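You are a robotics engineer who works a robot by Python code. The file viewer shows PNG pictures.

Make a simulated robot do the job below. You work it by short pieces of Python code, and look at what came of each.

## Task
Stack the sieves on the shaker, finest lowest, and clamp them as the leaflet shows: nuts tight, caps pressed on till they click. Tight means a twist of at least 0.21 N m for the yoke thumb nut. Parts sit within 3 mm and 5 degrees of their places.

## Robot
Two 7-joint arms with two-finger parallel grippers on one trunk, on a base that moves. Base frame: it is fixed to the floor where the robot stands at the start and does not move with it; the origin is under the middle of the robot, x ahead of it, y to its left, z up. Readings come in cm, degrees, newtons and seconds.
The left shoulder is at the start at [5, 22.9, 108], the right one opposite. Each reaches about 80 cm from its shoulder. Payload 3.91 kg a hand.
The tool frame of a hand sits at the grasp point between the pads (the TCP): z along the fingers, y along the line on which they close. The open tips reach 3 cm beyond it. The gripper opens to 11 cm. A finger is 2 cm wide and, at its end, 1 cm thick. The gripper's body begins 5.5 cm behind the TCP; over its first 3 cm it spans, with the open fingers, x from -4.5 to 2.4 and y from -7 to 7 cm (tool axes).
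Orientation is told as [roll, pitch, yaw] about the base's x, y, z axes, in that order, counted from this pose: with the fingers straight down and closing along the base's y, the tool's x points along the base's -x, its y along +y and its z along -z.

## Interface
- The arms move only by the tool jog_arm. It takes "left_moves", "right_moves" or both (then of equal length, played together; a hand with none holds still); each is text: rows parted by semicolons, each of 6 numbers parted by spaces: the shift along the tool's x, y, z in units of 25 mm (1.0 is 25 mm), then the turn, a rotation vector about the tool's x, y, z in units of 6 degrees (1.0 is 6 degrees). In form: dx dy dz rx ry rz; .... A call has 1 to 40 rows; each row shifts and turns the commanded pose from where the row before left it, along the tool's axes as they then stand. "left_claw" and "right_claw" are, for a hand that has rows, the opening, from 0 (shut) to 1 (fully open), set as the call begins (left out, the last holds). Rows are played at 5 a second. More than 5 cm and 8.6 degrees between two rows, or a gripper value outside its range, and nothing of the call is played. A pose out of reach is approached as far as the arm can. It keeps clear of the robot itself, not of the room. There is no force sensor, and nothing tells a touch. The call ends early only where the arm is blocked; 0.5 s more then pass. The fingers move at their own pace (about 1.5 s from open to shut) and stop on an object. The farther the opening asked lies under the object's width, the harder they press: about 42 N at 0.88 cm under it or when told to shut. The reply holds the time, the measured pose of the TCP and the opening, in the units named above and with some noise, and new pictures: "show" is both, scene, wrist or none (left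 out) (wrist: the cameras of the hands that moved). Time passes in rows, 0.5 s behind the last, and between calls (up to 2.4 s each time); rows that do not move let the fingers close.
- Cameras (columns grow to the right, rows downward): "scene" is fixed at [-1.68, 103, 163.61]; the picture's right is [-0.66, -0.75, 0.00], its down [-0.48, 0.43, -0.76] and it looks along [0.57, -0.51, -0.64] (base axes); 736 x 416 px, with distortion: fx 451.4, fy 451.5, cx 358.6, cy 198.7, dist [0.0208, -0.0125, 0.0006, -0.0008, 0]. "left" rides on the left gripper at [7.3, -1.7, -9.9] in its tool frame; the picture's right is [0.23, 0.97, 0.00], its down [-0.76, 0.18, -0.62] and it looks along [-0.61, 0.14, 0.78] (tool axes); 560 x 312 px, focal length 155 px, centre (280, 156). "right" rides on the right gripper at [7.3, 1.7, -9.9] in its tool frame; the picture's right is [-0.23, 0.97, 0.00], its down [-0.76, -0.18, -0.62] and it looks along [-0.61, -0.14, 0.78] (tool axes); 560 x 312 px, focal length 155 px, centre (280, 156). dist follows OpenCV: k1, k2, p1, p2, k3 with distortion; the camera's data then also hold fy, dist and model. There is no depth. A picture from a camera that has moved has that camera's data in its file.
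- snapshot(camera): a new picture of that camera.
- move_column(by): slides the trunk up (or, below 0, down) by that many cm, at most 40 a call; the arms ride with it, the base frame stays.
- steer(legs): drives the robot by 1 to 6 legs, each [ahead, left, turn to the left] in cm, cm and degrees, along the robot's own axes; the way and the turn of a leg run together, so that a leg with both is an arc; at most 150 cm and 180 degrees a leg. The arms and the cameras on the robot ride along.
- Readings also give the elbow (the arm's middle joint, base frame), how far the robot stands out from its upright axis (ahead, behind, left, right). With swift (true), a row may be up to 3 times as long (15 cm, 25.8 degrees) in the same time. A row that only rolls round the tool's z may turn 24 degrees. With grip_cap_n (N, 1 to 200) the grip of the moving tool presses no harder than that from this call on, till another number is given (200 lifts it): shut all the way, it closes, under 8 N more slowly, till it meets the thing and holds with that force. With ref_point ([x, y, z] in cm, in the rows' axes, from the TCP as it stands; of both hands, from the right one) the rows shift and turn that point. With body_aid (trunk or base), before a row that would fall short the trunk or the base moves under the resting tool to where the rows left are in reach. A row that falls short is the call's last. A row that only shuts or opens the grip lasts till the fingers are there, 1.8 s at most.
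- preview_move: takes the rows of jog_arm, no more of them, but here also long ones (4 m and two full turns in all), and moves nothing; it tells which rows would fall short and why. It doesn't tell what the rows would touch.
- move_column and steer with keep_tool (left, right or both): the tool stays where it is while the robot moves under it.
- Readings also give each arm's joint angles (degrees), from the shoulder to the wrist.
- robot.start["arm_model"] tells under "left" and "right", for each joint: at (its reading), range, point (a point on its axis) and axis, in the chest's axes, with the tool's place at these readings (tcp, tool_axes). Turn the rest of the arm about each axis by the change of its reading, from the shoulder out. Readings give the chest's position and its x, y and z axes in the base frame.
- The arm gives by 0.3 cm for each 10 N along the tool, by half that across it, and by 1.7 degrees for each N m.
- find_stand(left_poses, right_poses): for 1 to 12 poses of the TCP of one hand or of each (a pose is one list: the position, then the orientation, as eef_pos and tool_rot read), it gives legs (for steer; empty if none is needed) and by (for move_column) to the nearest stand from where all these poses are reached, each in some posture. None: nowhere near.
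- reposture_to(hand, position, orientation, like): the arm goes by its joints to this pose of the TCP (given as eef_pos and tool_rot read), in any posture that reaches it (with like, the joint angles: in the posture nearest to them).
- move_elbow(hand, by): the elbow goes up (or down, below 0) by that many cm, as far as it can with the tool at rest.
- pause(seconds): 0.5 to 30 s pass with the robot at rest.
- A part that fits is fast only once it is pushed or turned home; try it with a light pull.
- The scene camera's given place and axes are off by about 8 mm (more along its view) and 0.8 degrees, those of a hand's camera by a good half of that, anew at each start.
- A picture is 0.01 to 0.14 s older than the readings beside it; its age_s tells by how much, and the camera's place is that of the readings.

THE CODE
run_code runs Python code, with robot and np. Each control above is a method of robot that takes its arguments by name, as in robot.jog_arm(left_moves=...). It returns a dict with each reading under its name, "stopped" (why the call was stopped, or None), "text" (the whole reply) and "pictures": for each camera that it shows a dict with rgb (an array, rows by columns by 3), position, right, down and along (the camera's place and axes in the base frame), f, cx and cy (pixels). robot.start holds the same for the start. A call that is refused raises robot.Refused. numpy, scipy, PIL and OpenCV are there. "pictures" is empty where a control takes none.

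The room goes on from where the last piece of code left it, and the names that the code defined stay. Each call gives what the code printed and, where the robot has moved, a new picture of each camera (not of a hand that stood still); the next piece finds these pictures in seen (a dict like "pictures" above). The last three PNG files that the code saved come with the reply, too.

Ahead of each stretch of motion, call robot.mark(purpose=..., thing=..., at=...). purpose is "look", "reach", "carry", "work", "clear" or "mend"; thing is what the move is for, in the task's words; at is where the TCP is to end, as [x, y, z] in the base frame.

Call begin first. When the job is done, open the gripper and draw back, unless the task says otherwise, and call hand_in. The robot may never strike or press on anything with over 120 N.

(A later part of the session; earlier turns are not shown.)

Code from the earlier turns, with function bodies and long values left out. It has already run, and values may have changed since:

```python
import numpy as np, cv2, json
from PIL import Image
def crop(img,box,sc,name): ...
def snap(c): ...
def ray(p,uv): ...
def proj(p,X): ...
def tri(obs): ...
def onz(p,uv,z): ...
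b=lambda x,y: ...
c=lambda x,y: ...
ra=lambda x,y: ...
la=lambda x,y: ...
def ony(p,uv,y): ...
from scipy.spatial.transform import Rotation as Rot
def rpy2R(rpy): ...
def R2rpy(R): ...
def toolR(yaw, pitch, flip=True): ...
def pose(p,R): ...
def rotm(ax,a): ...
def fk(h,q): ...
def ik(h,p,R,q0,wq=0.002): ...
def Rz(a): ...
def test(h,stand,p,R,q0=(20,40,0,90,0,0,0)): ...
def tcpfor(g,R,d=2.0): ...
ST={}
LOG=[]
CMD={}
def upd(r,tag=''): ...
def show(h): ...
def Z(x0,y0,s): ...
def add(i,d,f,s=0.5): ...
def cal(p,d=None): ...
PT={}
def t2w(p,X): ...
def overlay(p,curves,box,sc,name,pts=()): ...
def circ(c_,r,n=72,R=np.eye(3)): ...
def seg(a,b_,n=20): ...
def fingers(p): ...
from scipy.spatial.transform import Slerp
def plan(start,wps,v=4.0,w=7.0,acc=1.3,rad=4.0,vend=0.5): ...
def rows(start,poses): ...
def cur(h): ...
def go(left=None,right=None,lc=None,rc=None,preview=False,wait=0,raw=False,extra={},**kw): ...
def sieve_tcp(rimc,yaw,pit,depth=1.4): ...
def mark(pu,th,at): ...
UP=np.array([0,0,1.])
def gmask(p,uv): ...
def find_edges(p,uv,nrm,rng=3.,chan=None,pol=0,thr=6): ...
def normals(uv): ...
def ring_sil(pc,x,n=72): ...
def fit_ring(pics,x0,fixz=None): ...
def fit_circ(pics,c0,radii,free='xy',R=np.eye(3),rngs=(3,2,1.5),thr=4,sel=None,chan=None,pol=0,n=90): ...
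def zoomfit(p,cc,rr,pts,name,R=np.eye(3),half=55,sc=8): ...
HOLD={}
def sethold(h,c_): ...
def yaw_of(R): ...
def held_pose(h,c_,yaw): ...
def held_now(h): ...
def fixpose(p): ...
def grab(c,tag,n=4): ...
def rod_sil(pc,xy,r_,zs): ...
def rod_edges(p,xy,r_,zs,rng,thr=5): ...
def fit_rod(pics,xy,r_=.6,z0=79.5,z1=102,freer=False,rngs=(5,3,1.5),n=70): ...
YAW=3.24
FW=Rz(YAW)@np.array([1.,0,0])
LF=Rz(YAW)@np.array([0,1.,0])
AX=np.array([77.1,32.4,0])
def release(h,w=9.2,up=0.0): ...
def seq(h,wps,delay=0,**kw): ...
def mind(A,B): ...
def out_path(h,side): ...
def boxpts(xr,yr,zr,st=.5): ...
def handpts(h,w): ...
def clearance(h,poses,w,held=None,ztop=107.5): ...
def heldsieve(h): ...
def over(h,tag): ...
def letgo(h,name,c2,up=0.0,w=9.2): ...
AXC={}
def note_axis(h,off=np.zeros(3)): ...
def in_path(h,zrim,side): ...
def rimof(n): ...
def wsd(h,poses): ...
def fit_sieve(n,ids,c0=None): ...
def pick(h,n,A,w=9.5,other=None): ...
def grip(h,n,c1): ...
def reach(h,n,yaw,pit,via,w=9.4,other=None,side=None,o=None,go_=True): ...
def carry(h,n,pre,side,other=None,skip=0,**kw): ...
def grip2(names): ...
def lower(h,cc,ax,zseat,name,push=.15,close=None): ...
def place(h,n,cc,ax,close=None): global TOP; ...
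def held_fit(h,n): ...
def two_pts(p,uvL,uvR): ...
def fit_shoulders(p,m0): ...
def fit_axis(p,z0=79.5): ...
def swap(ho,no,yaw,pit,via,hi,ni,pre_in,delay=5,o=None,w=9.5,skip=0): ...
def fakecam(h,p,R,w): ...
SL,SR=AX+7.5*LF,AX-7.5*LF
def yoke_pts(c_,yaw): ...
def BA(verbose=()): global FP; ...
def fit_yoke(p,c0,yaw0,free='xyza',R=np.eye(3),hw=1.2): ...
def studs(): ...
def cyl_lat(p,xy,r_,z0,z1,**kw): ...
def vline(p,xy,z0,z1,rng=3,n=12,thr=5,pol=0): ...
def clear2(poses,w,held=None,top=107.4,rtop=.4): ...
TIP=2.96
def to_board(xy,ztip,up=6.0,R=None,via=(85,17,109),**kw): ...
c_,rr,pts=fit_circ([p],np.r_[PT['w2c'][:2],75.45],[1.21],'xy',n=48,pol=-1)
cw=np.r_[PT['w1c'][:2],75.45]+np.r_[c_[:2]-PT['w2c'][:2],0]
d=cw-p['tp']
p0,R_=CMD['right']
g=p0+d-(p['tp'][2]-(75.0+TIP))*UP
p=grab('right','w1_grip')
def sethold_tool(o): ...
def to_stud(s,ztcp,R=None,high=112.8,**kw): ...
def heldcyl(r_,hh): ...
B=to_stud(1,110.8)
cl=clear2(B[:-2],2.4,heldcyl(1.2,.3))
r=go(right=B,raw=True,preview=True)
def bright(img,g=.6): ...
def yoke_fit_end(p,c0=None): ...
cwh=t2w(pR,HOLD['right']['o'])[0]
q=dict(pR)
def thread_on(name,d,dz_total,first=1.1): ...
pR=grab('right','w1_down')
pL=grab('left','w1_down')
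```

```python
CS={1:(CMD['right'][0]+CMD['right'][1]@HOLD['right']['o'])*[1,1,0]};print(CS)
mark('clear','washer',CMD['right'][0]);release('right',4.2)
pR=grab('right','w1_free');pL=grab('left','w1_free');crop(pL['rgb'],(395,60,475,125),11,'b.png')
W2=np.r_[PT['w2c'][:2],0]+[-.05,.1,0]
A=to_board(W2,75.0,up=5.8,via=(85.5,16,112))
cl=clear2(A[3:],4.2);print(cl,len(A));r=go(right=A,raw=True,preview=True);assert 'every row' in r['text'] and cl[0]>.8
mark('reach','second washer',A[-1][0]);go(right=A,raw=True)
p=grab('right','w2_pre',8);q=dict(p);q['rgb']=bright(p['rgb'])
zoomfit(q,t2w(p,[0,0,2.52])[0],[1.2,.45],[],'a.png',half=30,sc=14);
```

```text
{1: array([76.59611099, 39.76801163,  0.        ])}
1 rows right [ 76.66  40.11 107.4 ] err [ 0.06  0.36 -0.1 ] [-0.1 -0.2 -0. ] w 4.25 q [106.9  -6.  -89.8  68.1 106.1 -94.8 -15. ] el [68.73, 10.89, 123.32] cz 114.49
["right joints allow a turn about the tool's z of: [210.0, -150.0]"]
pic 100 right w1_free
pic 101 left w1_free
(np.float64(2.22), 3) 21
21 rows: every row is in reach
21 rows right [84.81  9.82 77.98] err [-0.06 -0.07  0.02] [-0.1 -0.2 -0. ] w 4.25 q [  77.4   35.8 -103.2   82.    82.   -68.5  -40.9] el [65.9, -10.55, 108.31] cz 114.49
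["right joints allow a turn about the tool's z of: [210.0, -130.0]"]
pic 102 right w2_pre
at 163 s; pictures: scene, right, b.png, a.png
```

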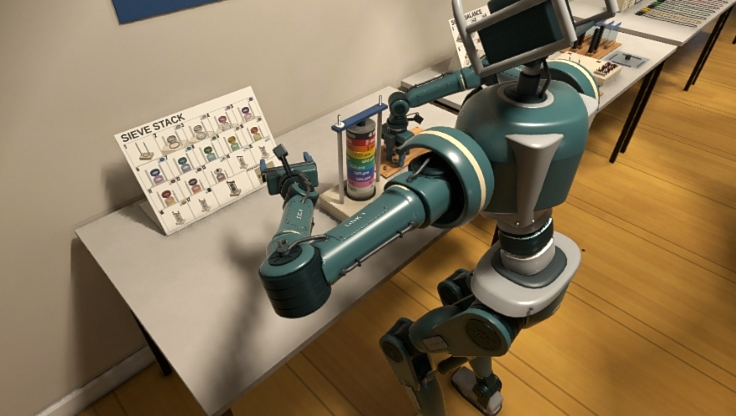

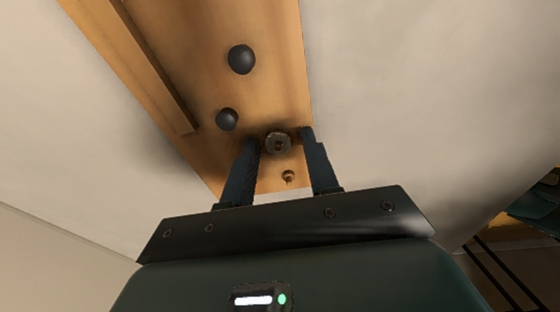

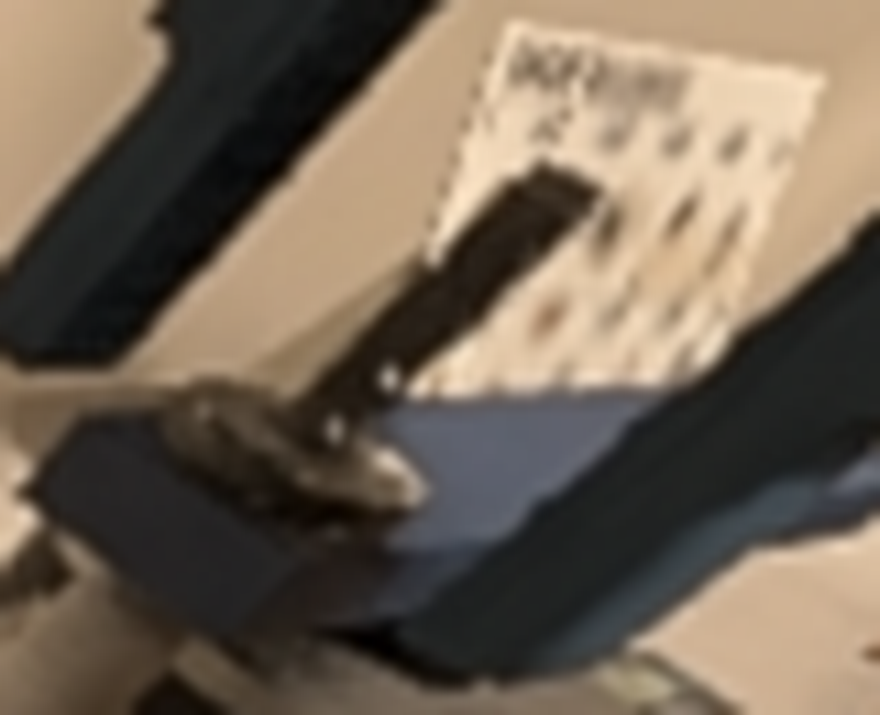

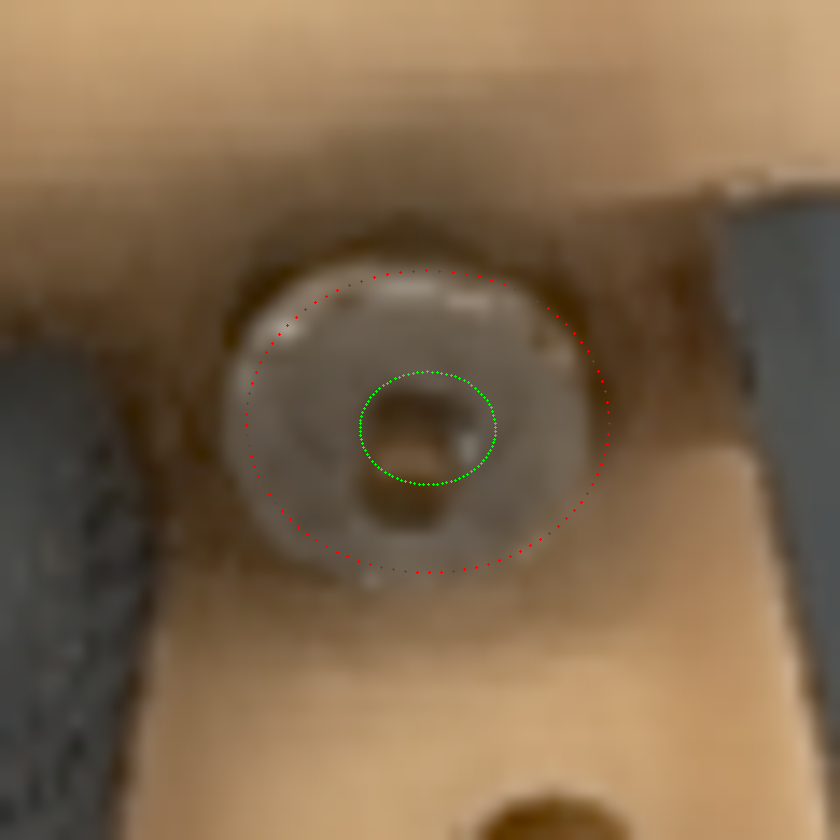

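```python
go(right=[],rc=0,extra=dict(grip_cap_n=15));assert 2.1<ST['right']['w']<2.5
p=grab('right','w2_grip',8)
sethold_tool([-.1,-.04,2.52]);AXC['right']=np.array([77.02,32.26,0])
B=to_stud(-1,110.8);cl=clear2(B[:-2],2.4,heldcyl(1.2,.3));print(cl,len(B));r=go(right=B,raw=True,preview=True);assert 'every row' in r['text'] and cl[0]>1
mark('carry','washer onto the right stud',B[-1][0]);go(right=B,raw=True)
pR=grab('right','w2_over',8);pL=grab('left','w2_over')
cwh=t2w(pR,HOLD['right']['o'])[0];print(cwh)
q=dict(pR);q['rgb']=bright(pR['rgb'])
overlay(q,[circ(cwh,1.2,50),circ(cwh,.45,30),yoke_pts(np.r_[AX[:2],104.35],YAW),circ(SR+107.3*UP,.28,20),circ(cwh-.3*UP,1.2,30)],(240,95,320,175),13,'a.png')
overlay(pL,[circ(cwh,1.2,50),circ(SR+107.3*UP,.28,20)],(450,45,530,115),12,'b.png');
```

```text
1 rows right [84.81  9.82 77.96] err [-0.06 -0.07  0.  ] [-0.1 -0.2 -0.1] w 2.34 q [  77.4   35.8 -103.2   82.    82.   -68.5  -40.9] el [65.9, -10.55, 108.31] cz 114.49
["right joints allow a turn about the tool's z of: [210.0, -130.0]"]
pic 103 right w2_grip
(np.float64(1.53), 14) 17
17 rows: every row is in reach
17 rows right [ 77.37  24.85 110.68] err [-0.04  0.18 -0.12] [-0.1 -0.2 -0. ] w 2.34 q [110.1  20.6 -88.1  90.8 109.  -98.6 -17.9] el [67.97, -3.07, 124.57] cz 114.36
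["right joints allow a turn about the tool's z of: [220.0, -150.0]"]
pic 104 right w2_over
pic 105 left w2_over
[ 77.42765821  24.96825697 108.14339499]
at 168 s; pictures: scene, right, a.png, b.png
```

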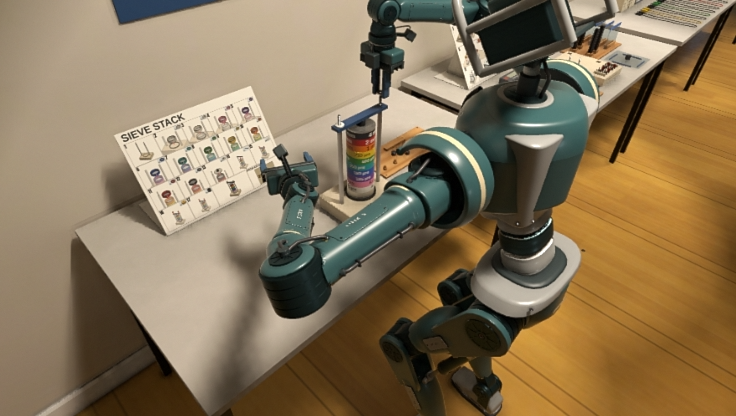

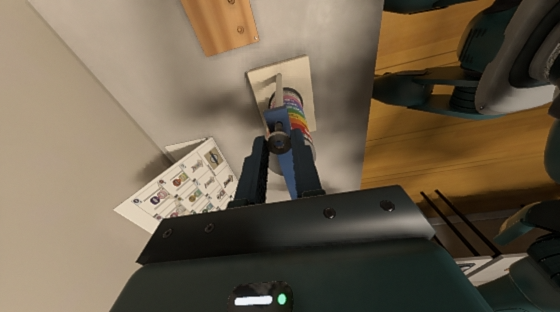

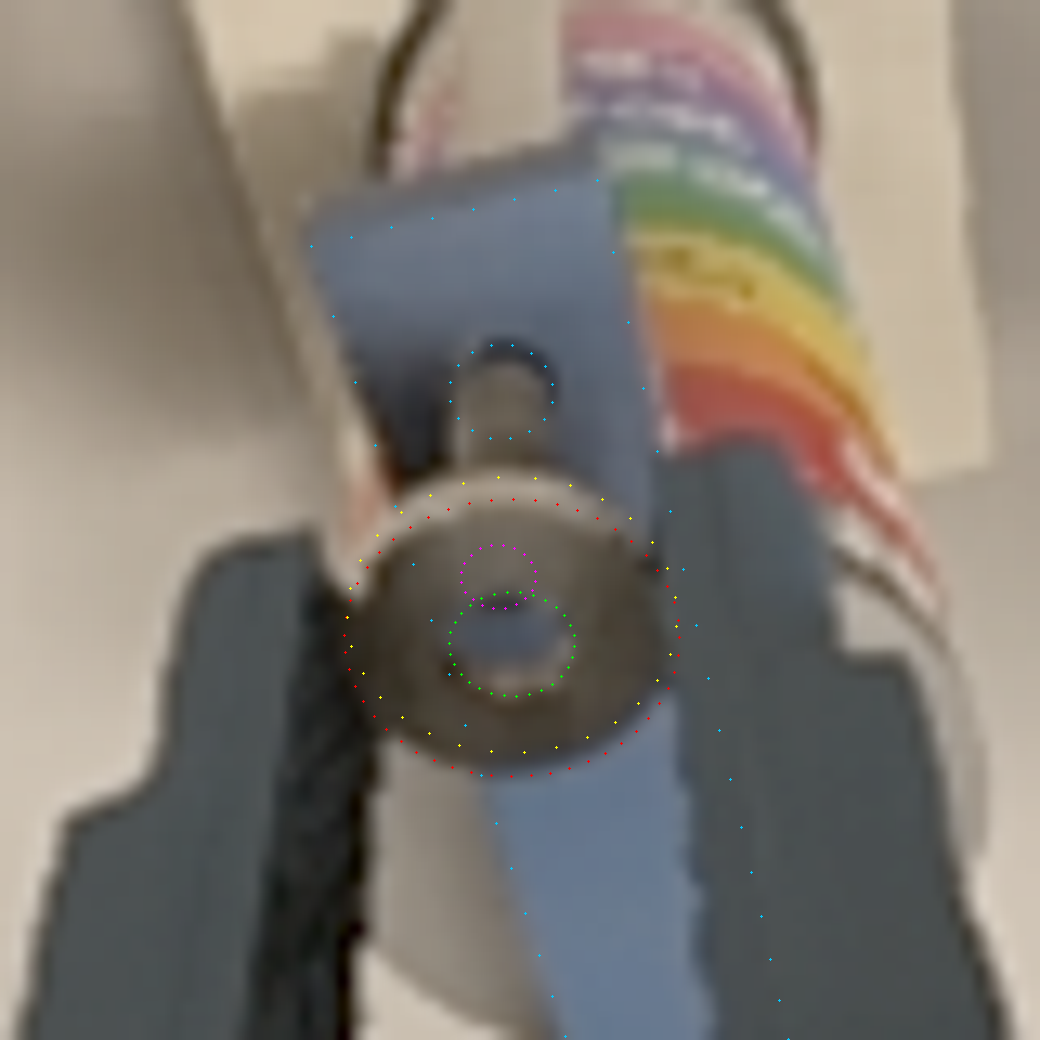

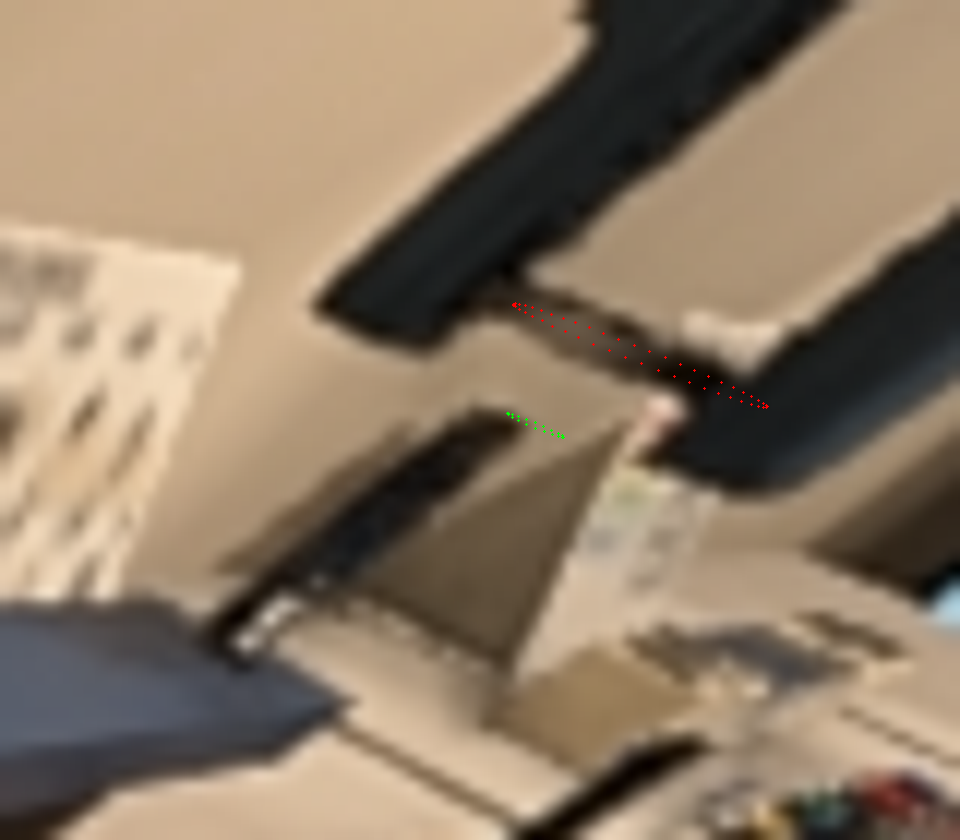

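```python
ok=thread_on('washer down the right stud',[.05,-.02,0],3.3)
pR=grab('right','w2_down');crop(bright(pR['rgb']),(240,105,320,185),8,'a.png')
if ok:
    CS[-1]=(CMD['right'][0]+CMD['right'][1]@(HOLD['right']['o']+[.02,-.04,0]))*[1,1,0];print(CS)
    mark('clear','washer',CMD['right'][0]);release('right',4.8)
    pR=grab('right','w2_free');pL=grab('left','w2_free');crop(pL['rgb'],(395,60,505,125),11,'b.png');crop(bright(pR['rgb']),(240,105,320,185),8,'c.png')
```

```text
4 rows right [ 77.45  24.86 110.01] err [-0.01  0.21  0.31] [ 0.  -0.2 -0.1] w 2.34 q [109.3  20.9 -88.4  91.5 108.2 -97.8 -17.7] el [68.24, -3.37, 124.11] cz 114.38
["right joints allow a turn about the tool's z of: [220.0, -150.0]"]
blocked by 0.43
pic 106 right w2_down
at 169 s; pictures: scene, right, a.png
```

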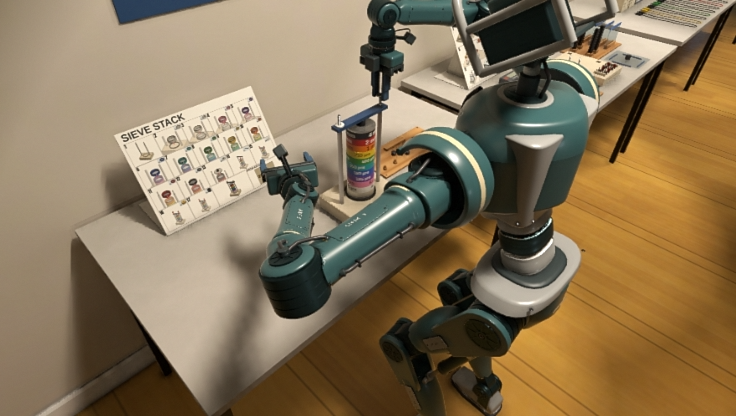

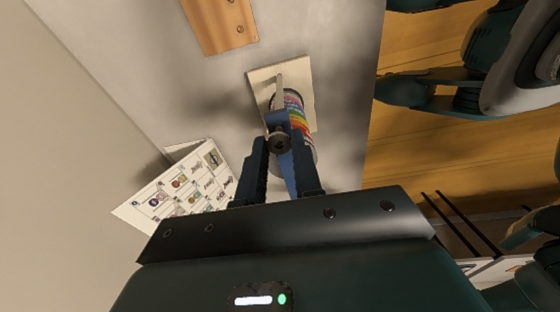

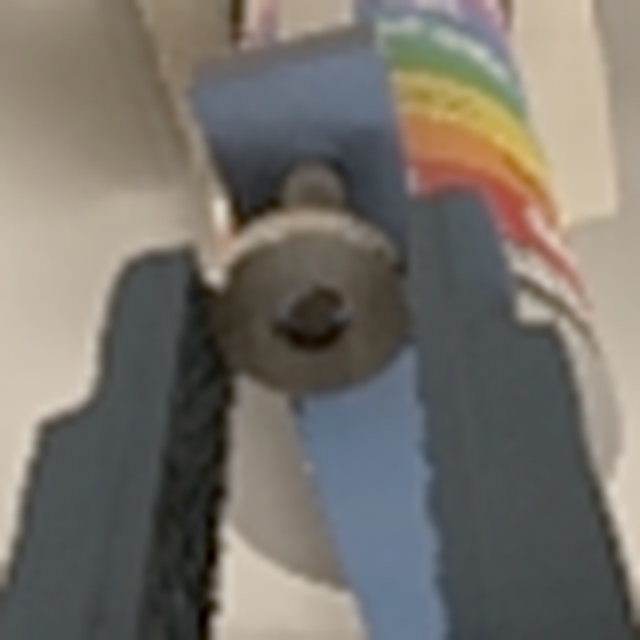

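```python
pR=grab('right','w2_blk',10);pL=grab('left','w2_blk',10)
cwh=t2w(pR,HOLD['right']['o']+[.02,-.04,0])[0];print(cwh)
q=dict(pR);q['rgb']=bright(pR['rgb'],.5)
overlay(q,[circ(cwh,1.2,50),circ(cwh,.45,30),yoke_pts(np.r_[AX[:2],104.35],YAW),circ(SR+107.3*UP,.28,20)],(255,105,305,165),18,'a.png')
overlay(pL,[circ(cwh,1.2,50),circ(SR+107.3*UP,.28,20)],(460,55,520,105),16,'b.png');
q=dict(LOG[104]);q['rgb']=bright(q['rgb'],.5);overlay(q,[],(255,105,305,165),18,'c.png');
```

```text
pic 107 right w2_blk
pic 108 left w2_blk
[ 77.52331985  24.94911072 107.47471533]
at 169 s; pictures: a.png, b.png, c.png
```

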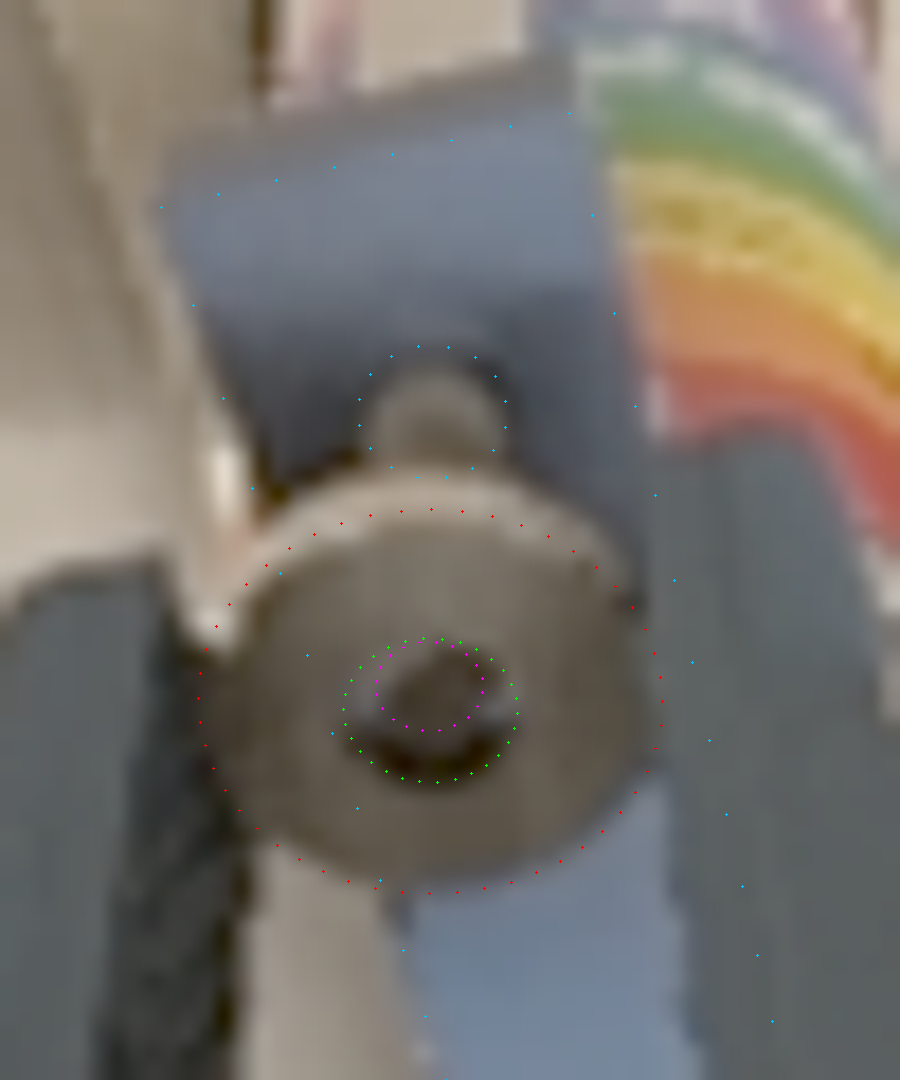

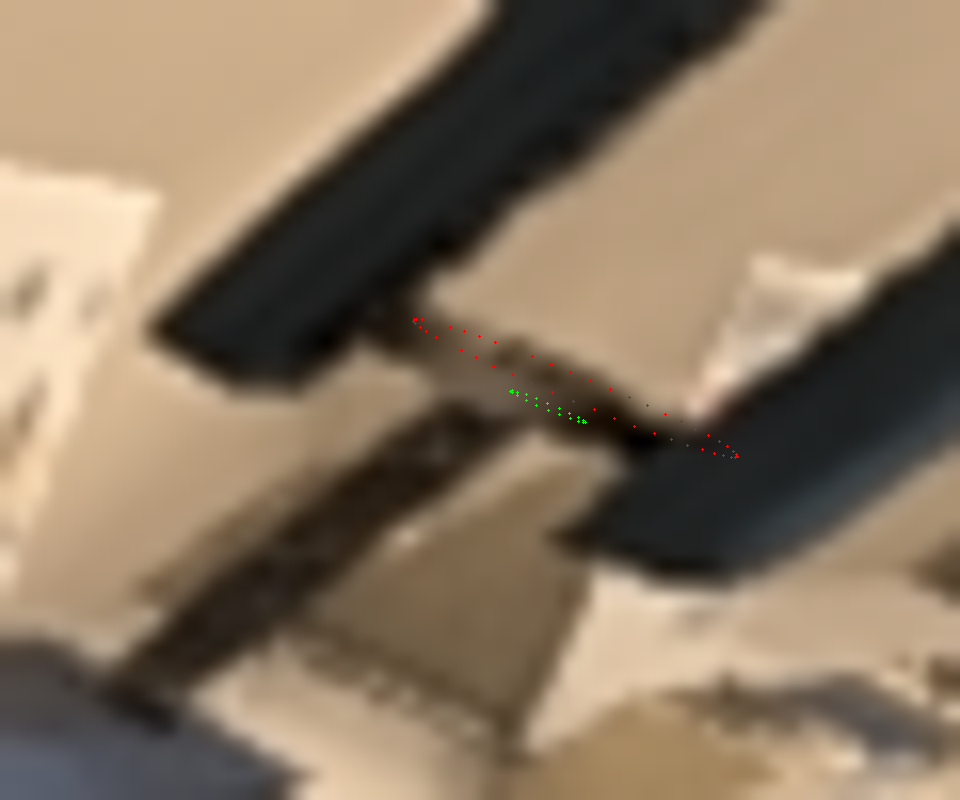

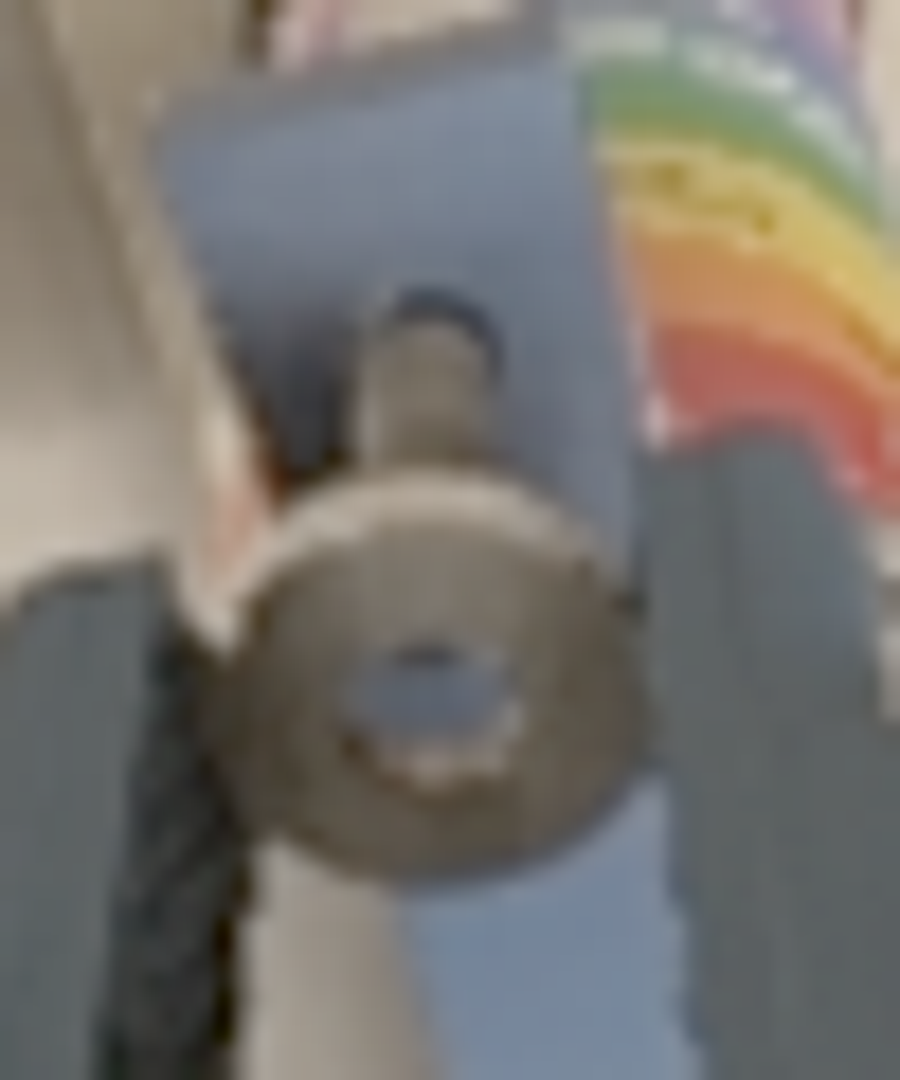

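```python
p0,R_=CMD['right'];d=np.array([-.06,-.06,0])
mark('carry','washer down the right stud',p0+d-2.2*UP)
go(right=[(p0+d*.5,R_),(p0+d,R_)],raw=True)
pR=grab('right','w2_blk2',8);pL=grab('left','w2_blk2',8)
q=dict(pR);q['rgb']=bright(pR['rgb'],.5);overlay(q,[],(255,105,305,165),14,'a.png');overlay(pL,[],(460,55,520,105),16,'b.png');
```

```text
2 rows right [ 77.42  25.05 109.59] err [ 0.02  0.46 -0.11] [ 0.  -0.2 -0.1] w 2.34 q [109.   21.  -88.5  91.8 108.  -97.5 -17.6] el [68.04, -3.35, 123.88] cz 114.36
["right joints allow a turn about the tool's z of: [220.0, -150.0]"]
pic 109 right w2_blk2
pic 110 left w2_blk2
at 170 s; pictures: scene, right, a.png, b.png
```

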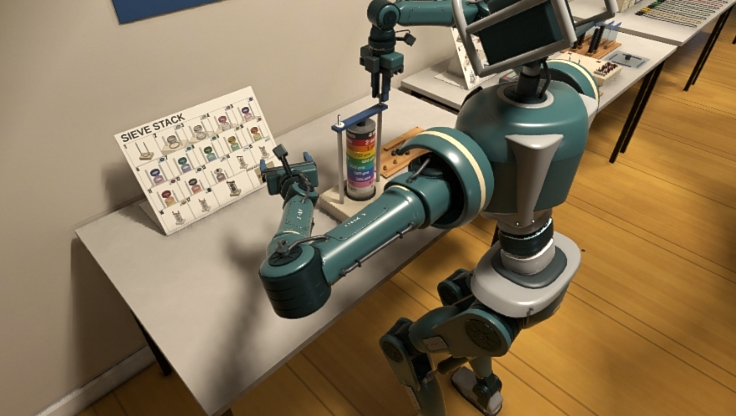

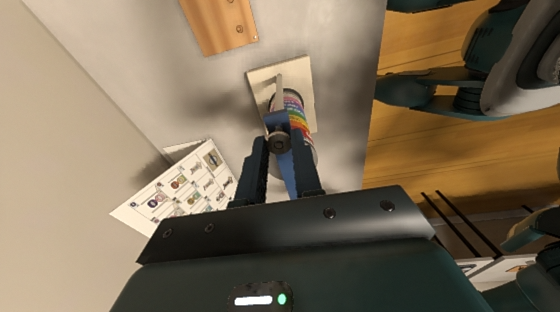

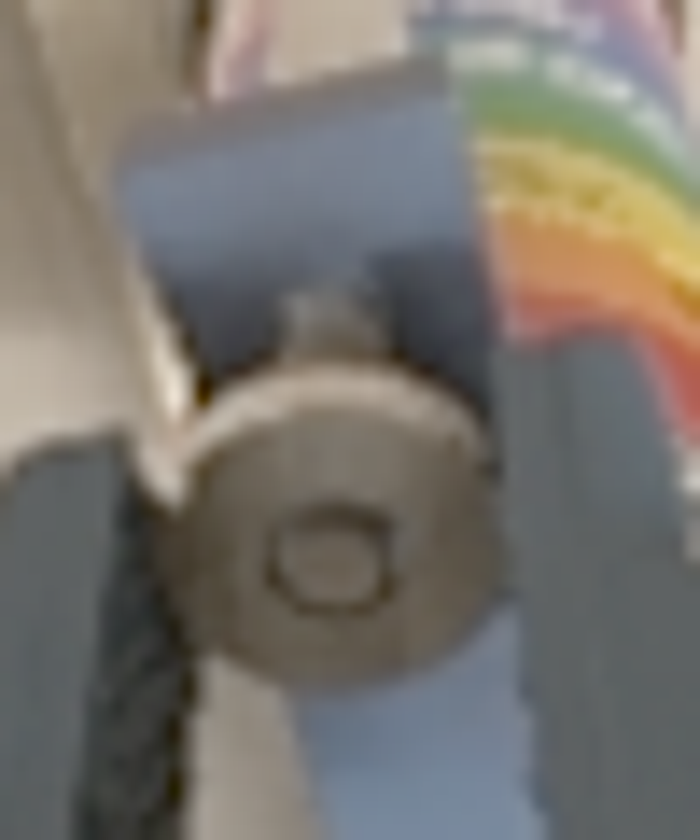

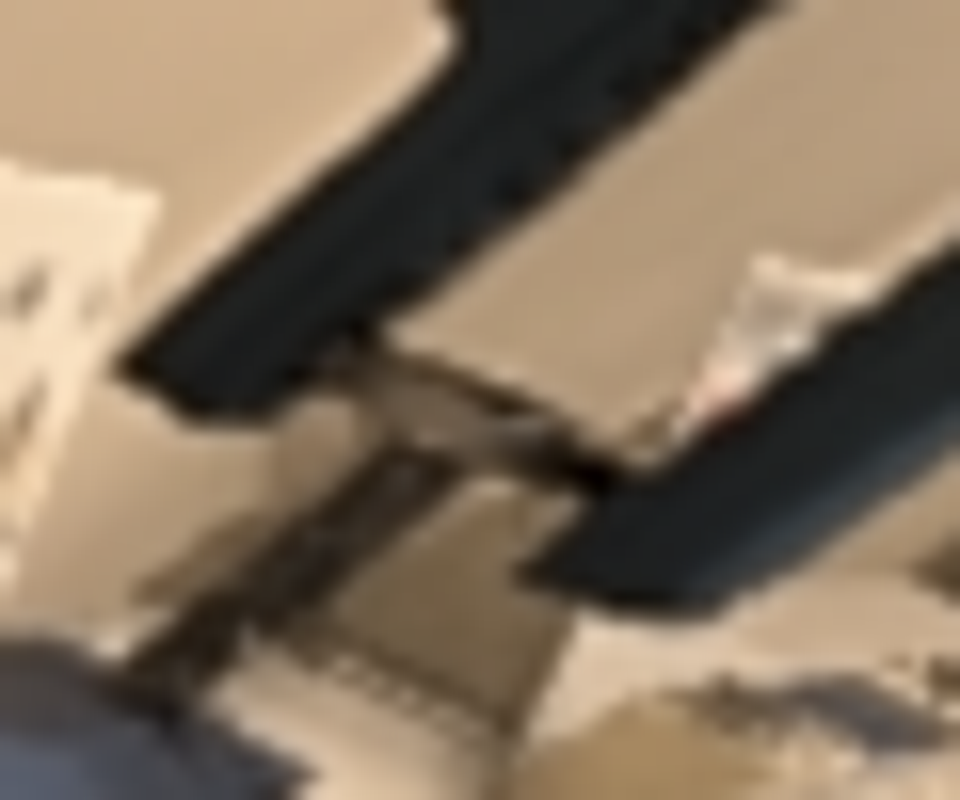

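```python
p0,R_=CMD['right'];go(right=[(p0-2.25*UP+[0,.02,0],R_)],v=.8,acc=.5,vend=.15)
pR=grab('right','w2_down');crop(bright(pR['rgb']),(240,105,320,185),8,'a.png')
assert ST['right']['p'][2]<107.85
CS[-1]=(CMD['right'][0]+CMD['right'][1]@(HOLD['right']['o']+[.02,-.04,0]))*[1,1,0];print(CS)
mark('clear','washer',CMD['right'][0]);release('right',4.8)
pR=grab('right','w2_free');pL=grab('left','w2_free');crop(pL['rgb'],(395,60,505,125),11,'b.png')
for n in('n1','n2'):
    ids=[64,44,82,80] if n=='n1' else [64,44,25]
    c_,rr,pts=fit_circ([LOG[i] for i in ids],PT[n],[.42],'xyzr',n=24,pol=1,rngs=(2,1.5));PT[n+'c']=c_
ims=[overlay(LOG[i],[circ(PT['n1c'],1.5,50),circ(PT['n1c'],.42,20),circ(PT['n1c']-1.4*UP,1.5,50)],bx,8,None) for i,bx in((64,(60,145,130,215)),(82,(290,0,360,70)))]
Image.fromarray(np.hstack(ims)).save('c.png')
```

```text
5 rows right [ 77.4   24.95 107.58] err [0.   0.34 0.13] [ 0.1 -0.2 -0. ] w 2.34 q [107.   21.5 -89.4  93.5 106.1 -95.7 -17. ] el [68.59, -3.8, 123.12] cz 114.37
["right joints allow a turn about the tool's z of: [220.0, -150.0]"]
pic 111 right w2_down
{1: array([76.59611099, 39.76801163,  0.        ]), -1: array([77.47495544, 24.69428108,  0.        ])}
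1 rows right [ 77.43  24.7  107.4 ] err [ 0.03  0.09 -0.05] [-0.3  0.1 -0.1] w 4.84 q [106.8  21.5 -89.5  93.4 106.1 -95.9 -17. ] el [68.5, -3.44, 122.77] cz 114.36
["right joints allow a turn about the tool's z of: [220.0, -150.0]"]
pic 112 right w2_free
pic 113 left w2_free
fit [88.51 -5.76 75.69] [0.405] med 0.24 n 64
fit [ 90.11 -10.68  75.71] [0.393] med 0.16 n 72
at 172 s; pictures: scene, right, a.png, b.png, c.png
```

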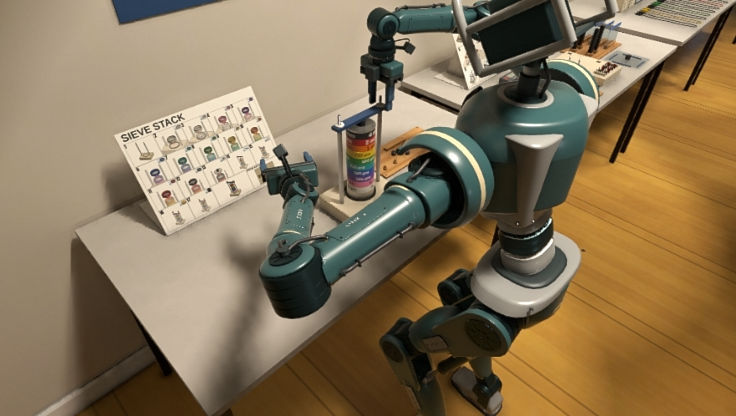

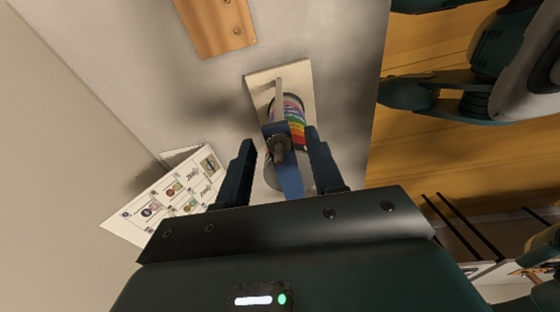

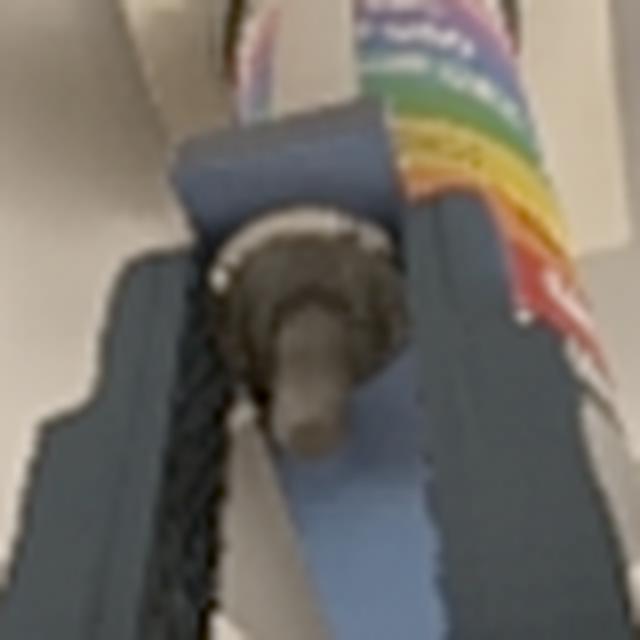

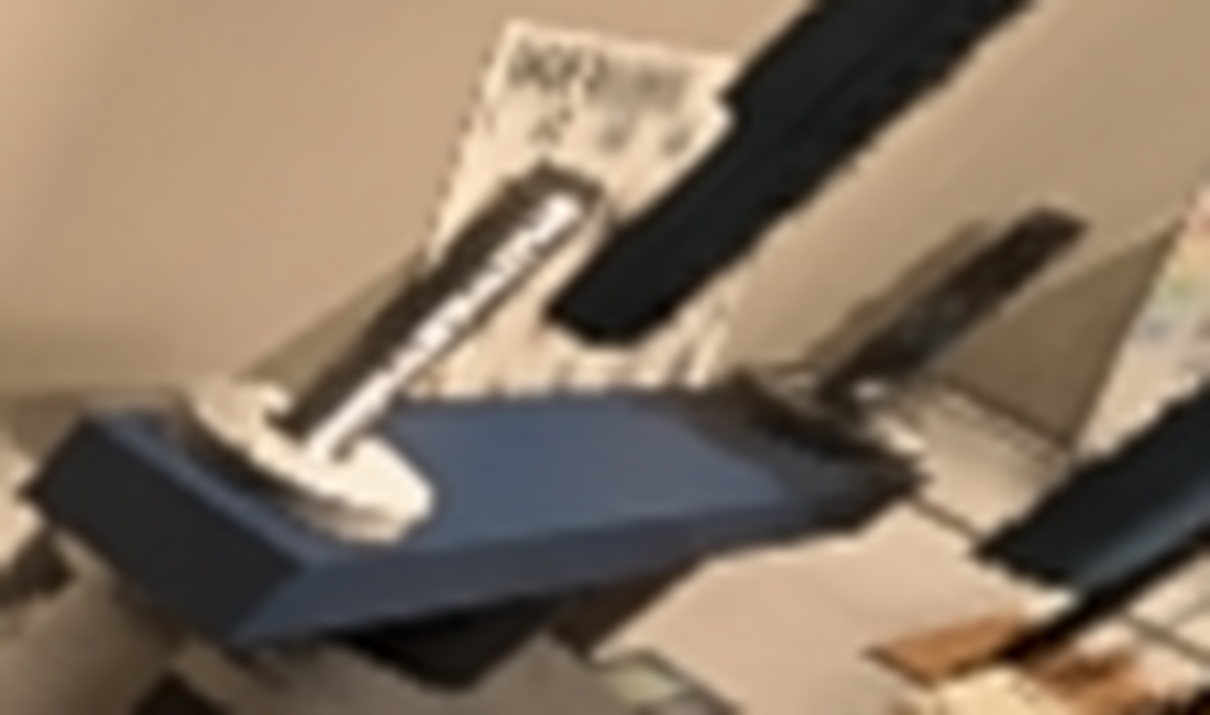

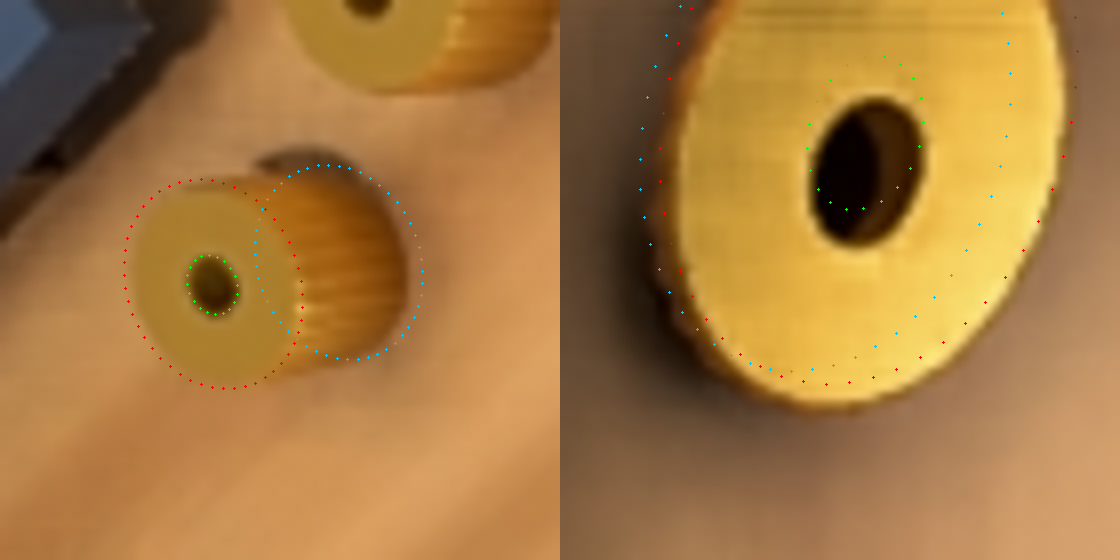

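```python
Rn=toolR(-40,0)
N1=np.r_[PT['n1c'][:2],0]+[.02,.12,0]
A=to_board(N1,74.55+1.7,up=5.8,R=Rn,via=(84,13,112))
cl=clear2(A[3:],4.8);print(cl,len(A));r=go(right=A,raw=True,preview=True);assert 'every row' in r['text'] and cl[0]>.8
mark('reach','first thumb nut',A[-1][0]);go(right=A,raw=True)
p=grab('right','n1_hover',8)
def fit_nut(p,c0,free='xy',hole=True):
    pc=cal(p);v=pc['position']-c0;v[2]=0;v/=np.linalg.norm(v)
    return fit_circ([p],c0,[1.4,.41],free,n=48,rngs=(3,2,1.5),thr=3,sel=lambda e,k:(e@v<.2) if k==0 else np.ones(len(e),bool))
cn,rr,pts=fit_nut(p,np.r_[PT['n1c'][:2],75.7],'xyr');q=dict(p);q['rgb']=bright(p['rgb']);zoomfit(q,cn,rr,pts,'a.png',half=30,sc=14)
print('in tool',(p['tR'].T@(cn-p['tp'])).round(2))
```

```text
(np.float64(3.38), 0) 19
19 rows: every row is in reach
19 rows right [88.41 -5.58 79.14] err [-0.12  0.06 -0.07] [-0.3 -0.  -0.3] w 4.84 q [  74.7   47.8  -96.    69.5   85.9  -70.3 -113.6] el [62.17, -16.09, 108.07] cz 114.66
["right joints allow a turn about the tool's z of: [280.0, -50.0]"]
pic 114 right n1_hover
fit [88.31 -5.63 75.7 ] [1.413 0.411] med 0.08 n 74
in tool [-0.05  0.08  3.43]
at 176 s; pictures: scene, right, a.png
```

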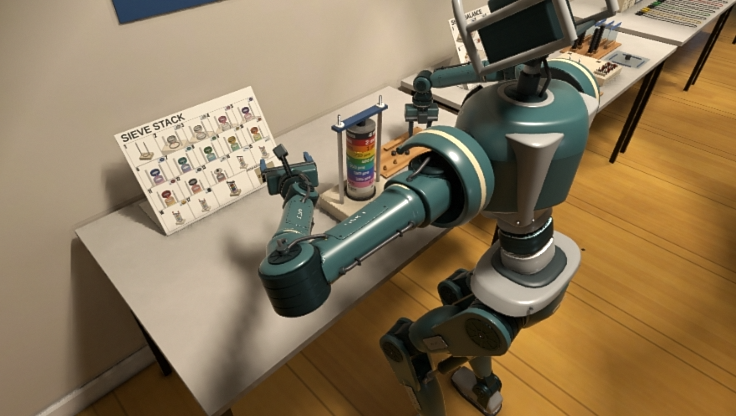

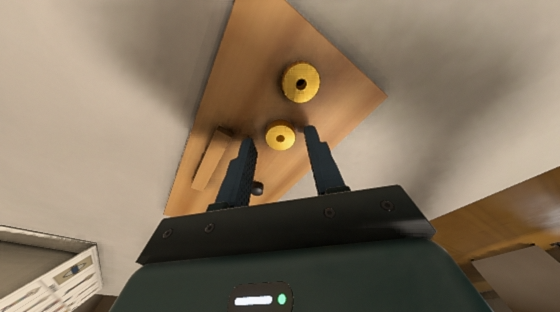

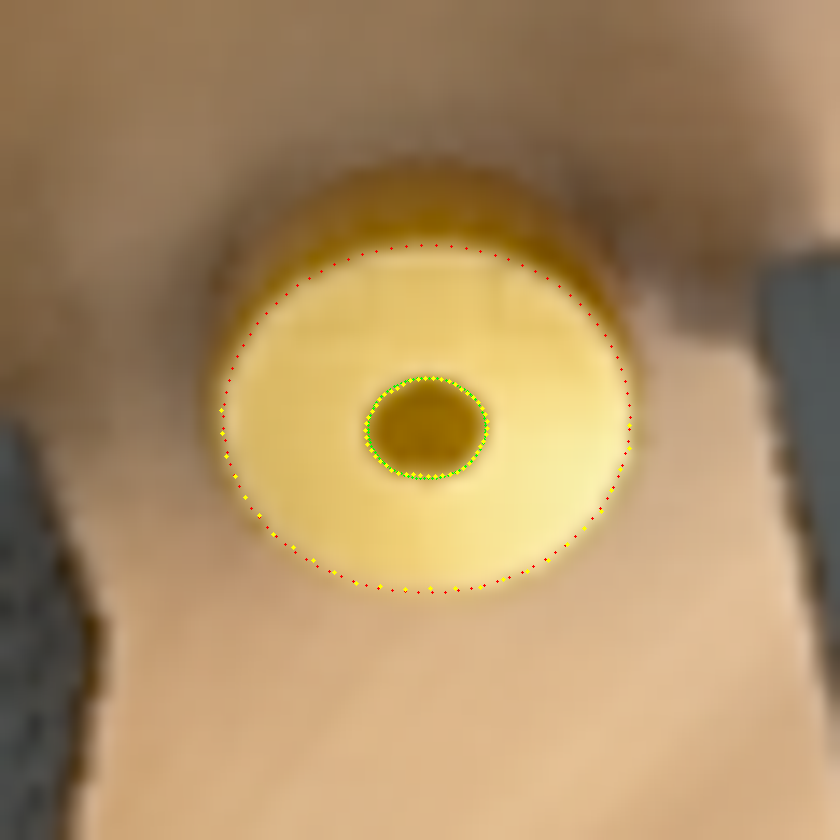

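```python
d=cn-p['tp'];d[2]=0;p0,R_=CMD['right'];g=p0+d;g[2]=74.6+TIP+.02
cn2,_,_=fit_nut(p,np.r_[PT['n2c'][:2],75.7]+(cn-PT['n1c'])*[1,1,0]);N2=g*[1,1,0]+(cn2-cn)*[1,1,0];print(N2)
mark('reach','first thumb nut',g)
go(right=[(p0+d-.4*UP,R_),(g,R_)],v=.8,acc=.6,vend=.2,rad=.3)
go(right=[],rc=0,extra=dict(grip_cap_n=20))
p=grab('right','n1_grip',8);c_,rr,pts=fit_nut(p,cn,'xy');q=dict(p);q['rgb']=bright(p['rgb']);zoomfit(q,c_,rr,pts,'a.png',half=30,sc=14)
o=p['tR'].T@(c_-p['tp']);print('in tool',o.round(2));c_,rr,pts=fit_nut(p,cn,'xyz');print((p['tR'].T@(c_-p['tp'])).round(2))
```

```text
fit [ 89.93 -10.54  75.7 ] [1.4  0.41] med 0.1 n 74
[ 90.05177841 -10.60210366   0.        ]
4 rows right [88.29 -5.65 77.81] err [-0.15  0.04  0.23] [-0.3 -0.2 -0.3] w 4.81 q [  75.5   47.2  -99.5   68.5   87.7  -67.7 -113.9] el [62.85, -16.12, 108.22] cz 114.21
["right joints allow a turn about the tool's z of: [280.0, -50.0]"]
1 rows right [88.29 -5.63 77.8 ] err [-0.15  0.06  0.22] [-0.1 -0.3 -0.3] w 2.94 q [  75.4   47.3  -99.4   68.6   87.6  -67.6 -113.9] el [62.85, -16.12, 108.22] cz 114.2
["right joints allow a turn about the tool's z of: [280.0, -50.0]"]
pic 115 right n1_grip
fit [88.27 -5.51 75.7 ] [1.4  0.41] med 0.15 n 64
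in tool [-0.11 -0.07  2.09]
fit [88.35 -5.63 75.9 ] [1.4  0.41] med 0.11 n 63
[ 0.03 -0.04  1.9 ]
at 179 s; pictures: scene, right, a.png
```

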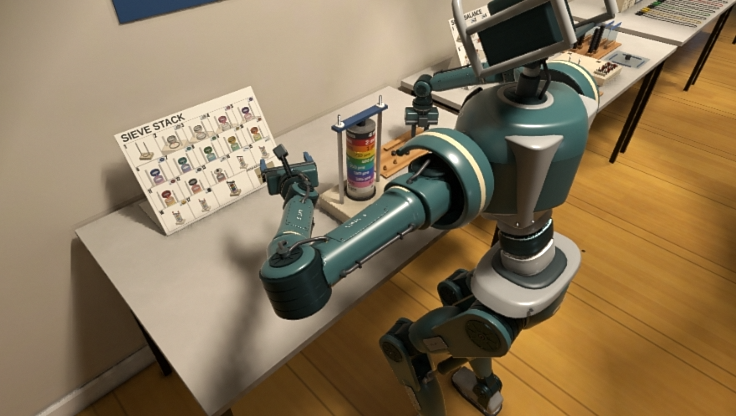

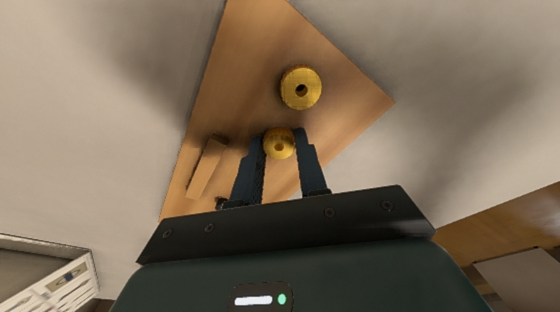

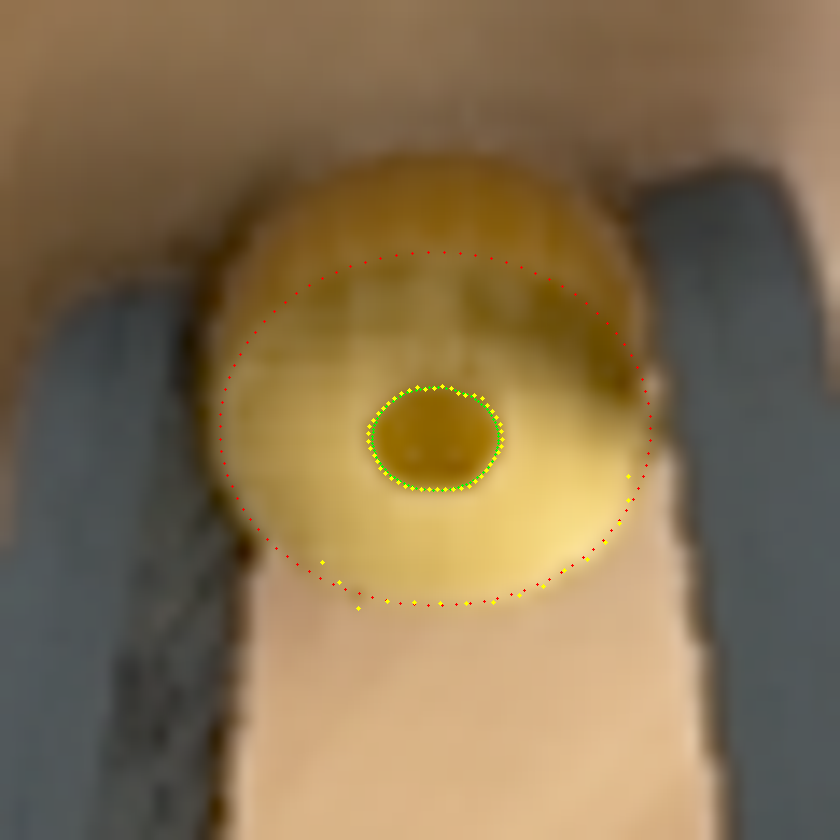

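```python
sethold_tool([.03,-.04,1.9]);AXC['right']=np.array([77.05,32.23,0])
Rs0=toolR(48,0)
B=to_stud(1,111.25,R=Rs0,high=113.2);cl=clear2(B[:-2],3.0,heldcyl(1.5,1.35));print(cl,len(B));r=go(right=B,raw=True,preview=True);assert 'every row' in r['text'] and cl[0]>1
mark('carry','thumb nut onto the left stud',B[-1][0]);go(right=B,raw=True)
pR=grab('right','n1_over',8);pL=grab('left','n1_over',8)
cnh=t2w(pR,HOLD['right']['o'])[0];print(cnh)
q=dict(pR);q['rgb']=bright(pR['rgb'])
overlay(q,[circ(cnh,1.41,50),circ(cnh,.41,30),yoke_pts(np.r_[AX[:2],104.35],YAW),circ(SL+104.65*UP,1.2,40),circ(cnh-1.35*UP,1.5,40)],(235,90,325,175),12,'a.png')
overlay(pL,[circ(cnh,1.5,50),circ(SL+107.3*UP,.28,20),circ(cnh-1.35*UP,1.5,50)],(410,20,500,110),11,'b.png');
```

```text
(np.float64(1.73), 19) 22
22 rows: every row is in reach
22 rows right [ 76.67  39.76 111.2 ] err [ 0.03  0.09 -0.05] [-0.2 -0.4 -0.1] w 2.95 q [ 107.4   -7.1  -82.9   64.6  103.4 -101.6 -150.5] el [68.25, 11.88, 123.94] cz 114.38
["right joints allow a turn about the tool's z of: [340.0, -20.0]"]
pic 116 right n1_over
pic 117 left n1_over
[ 76.67558255  39.81546544 109.29664164]
at 184 s; pictures: scene, right, a.png, b.png
```

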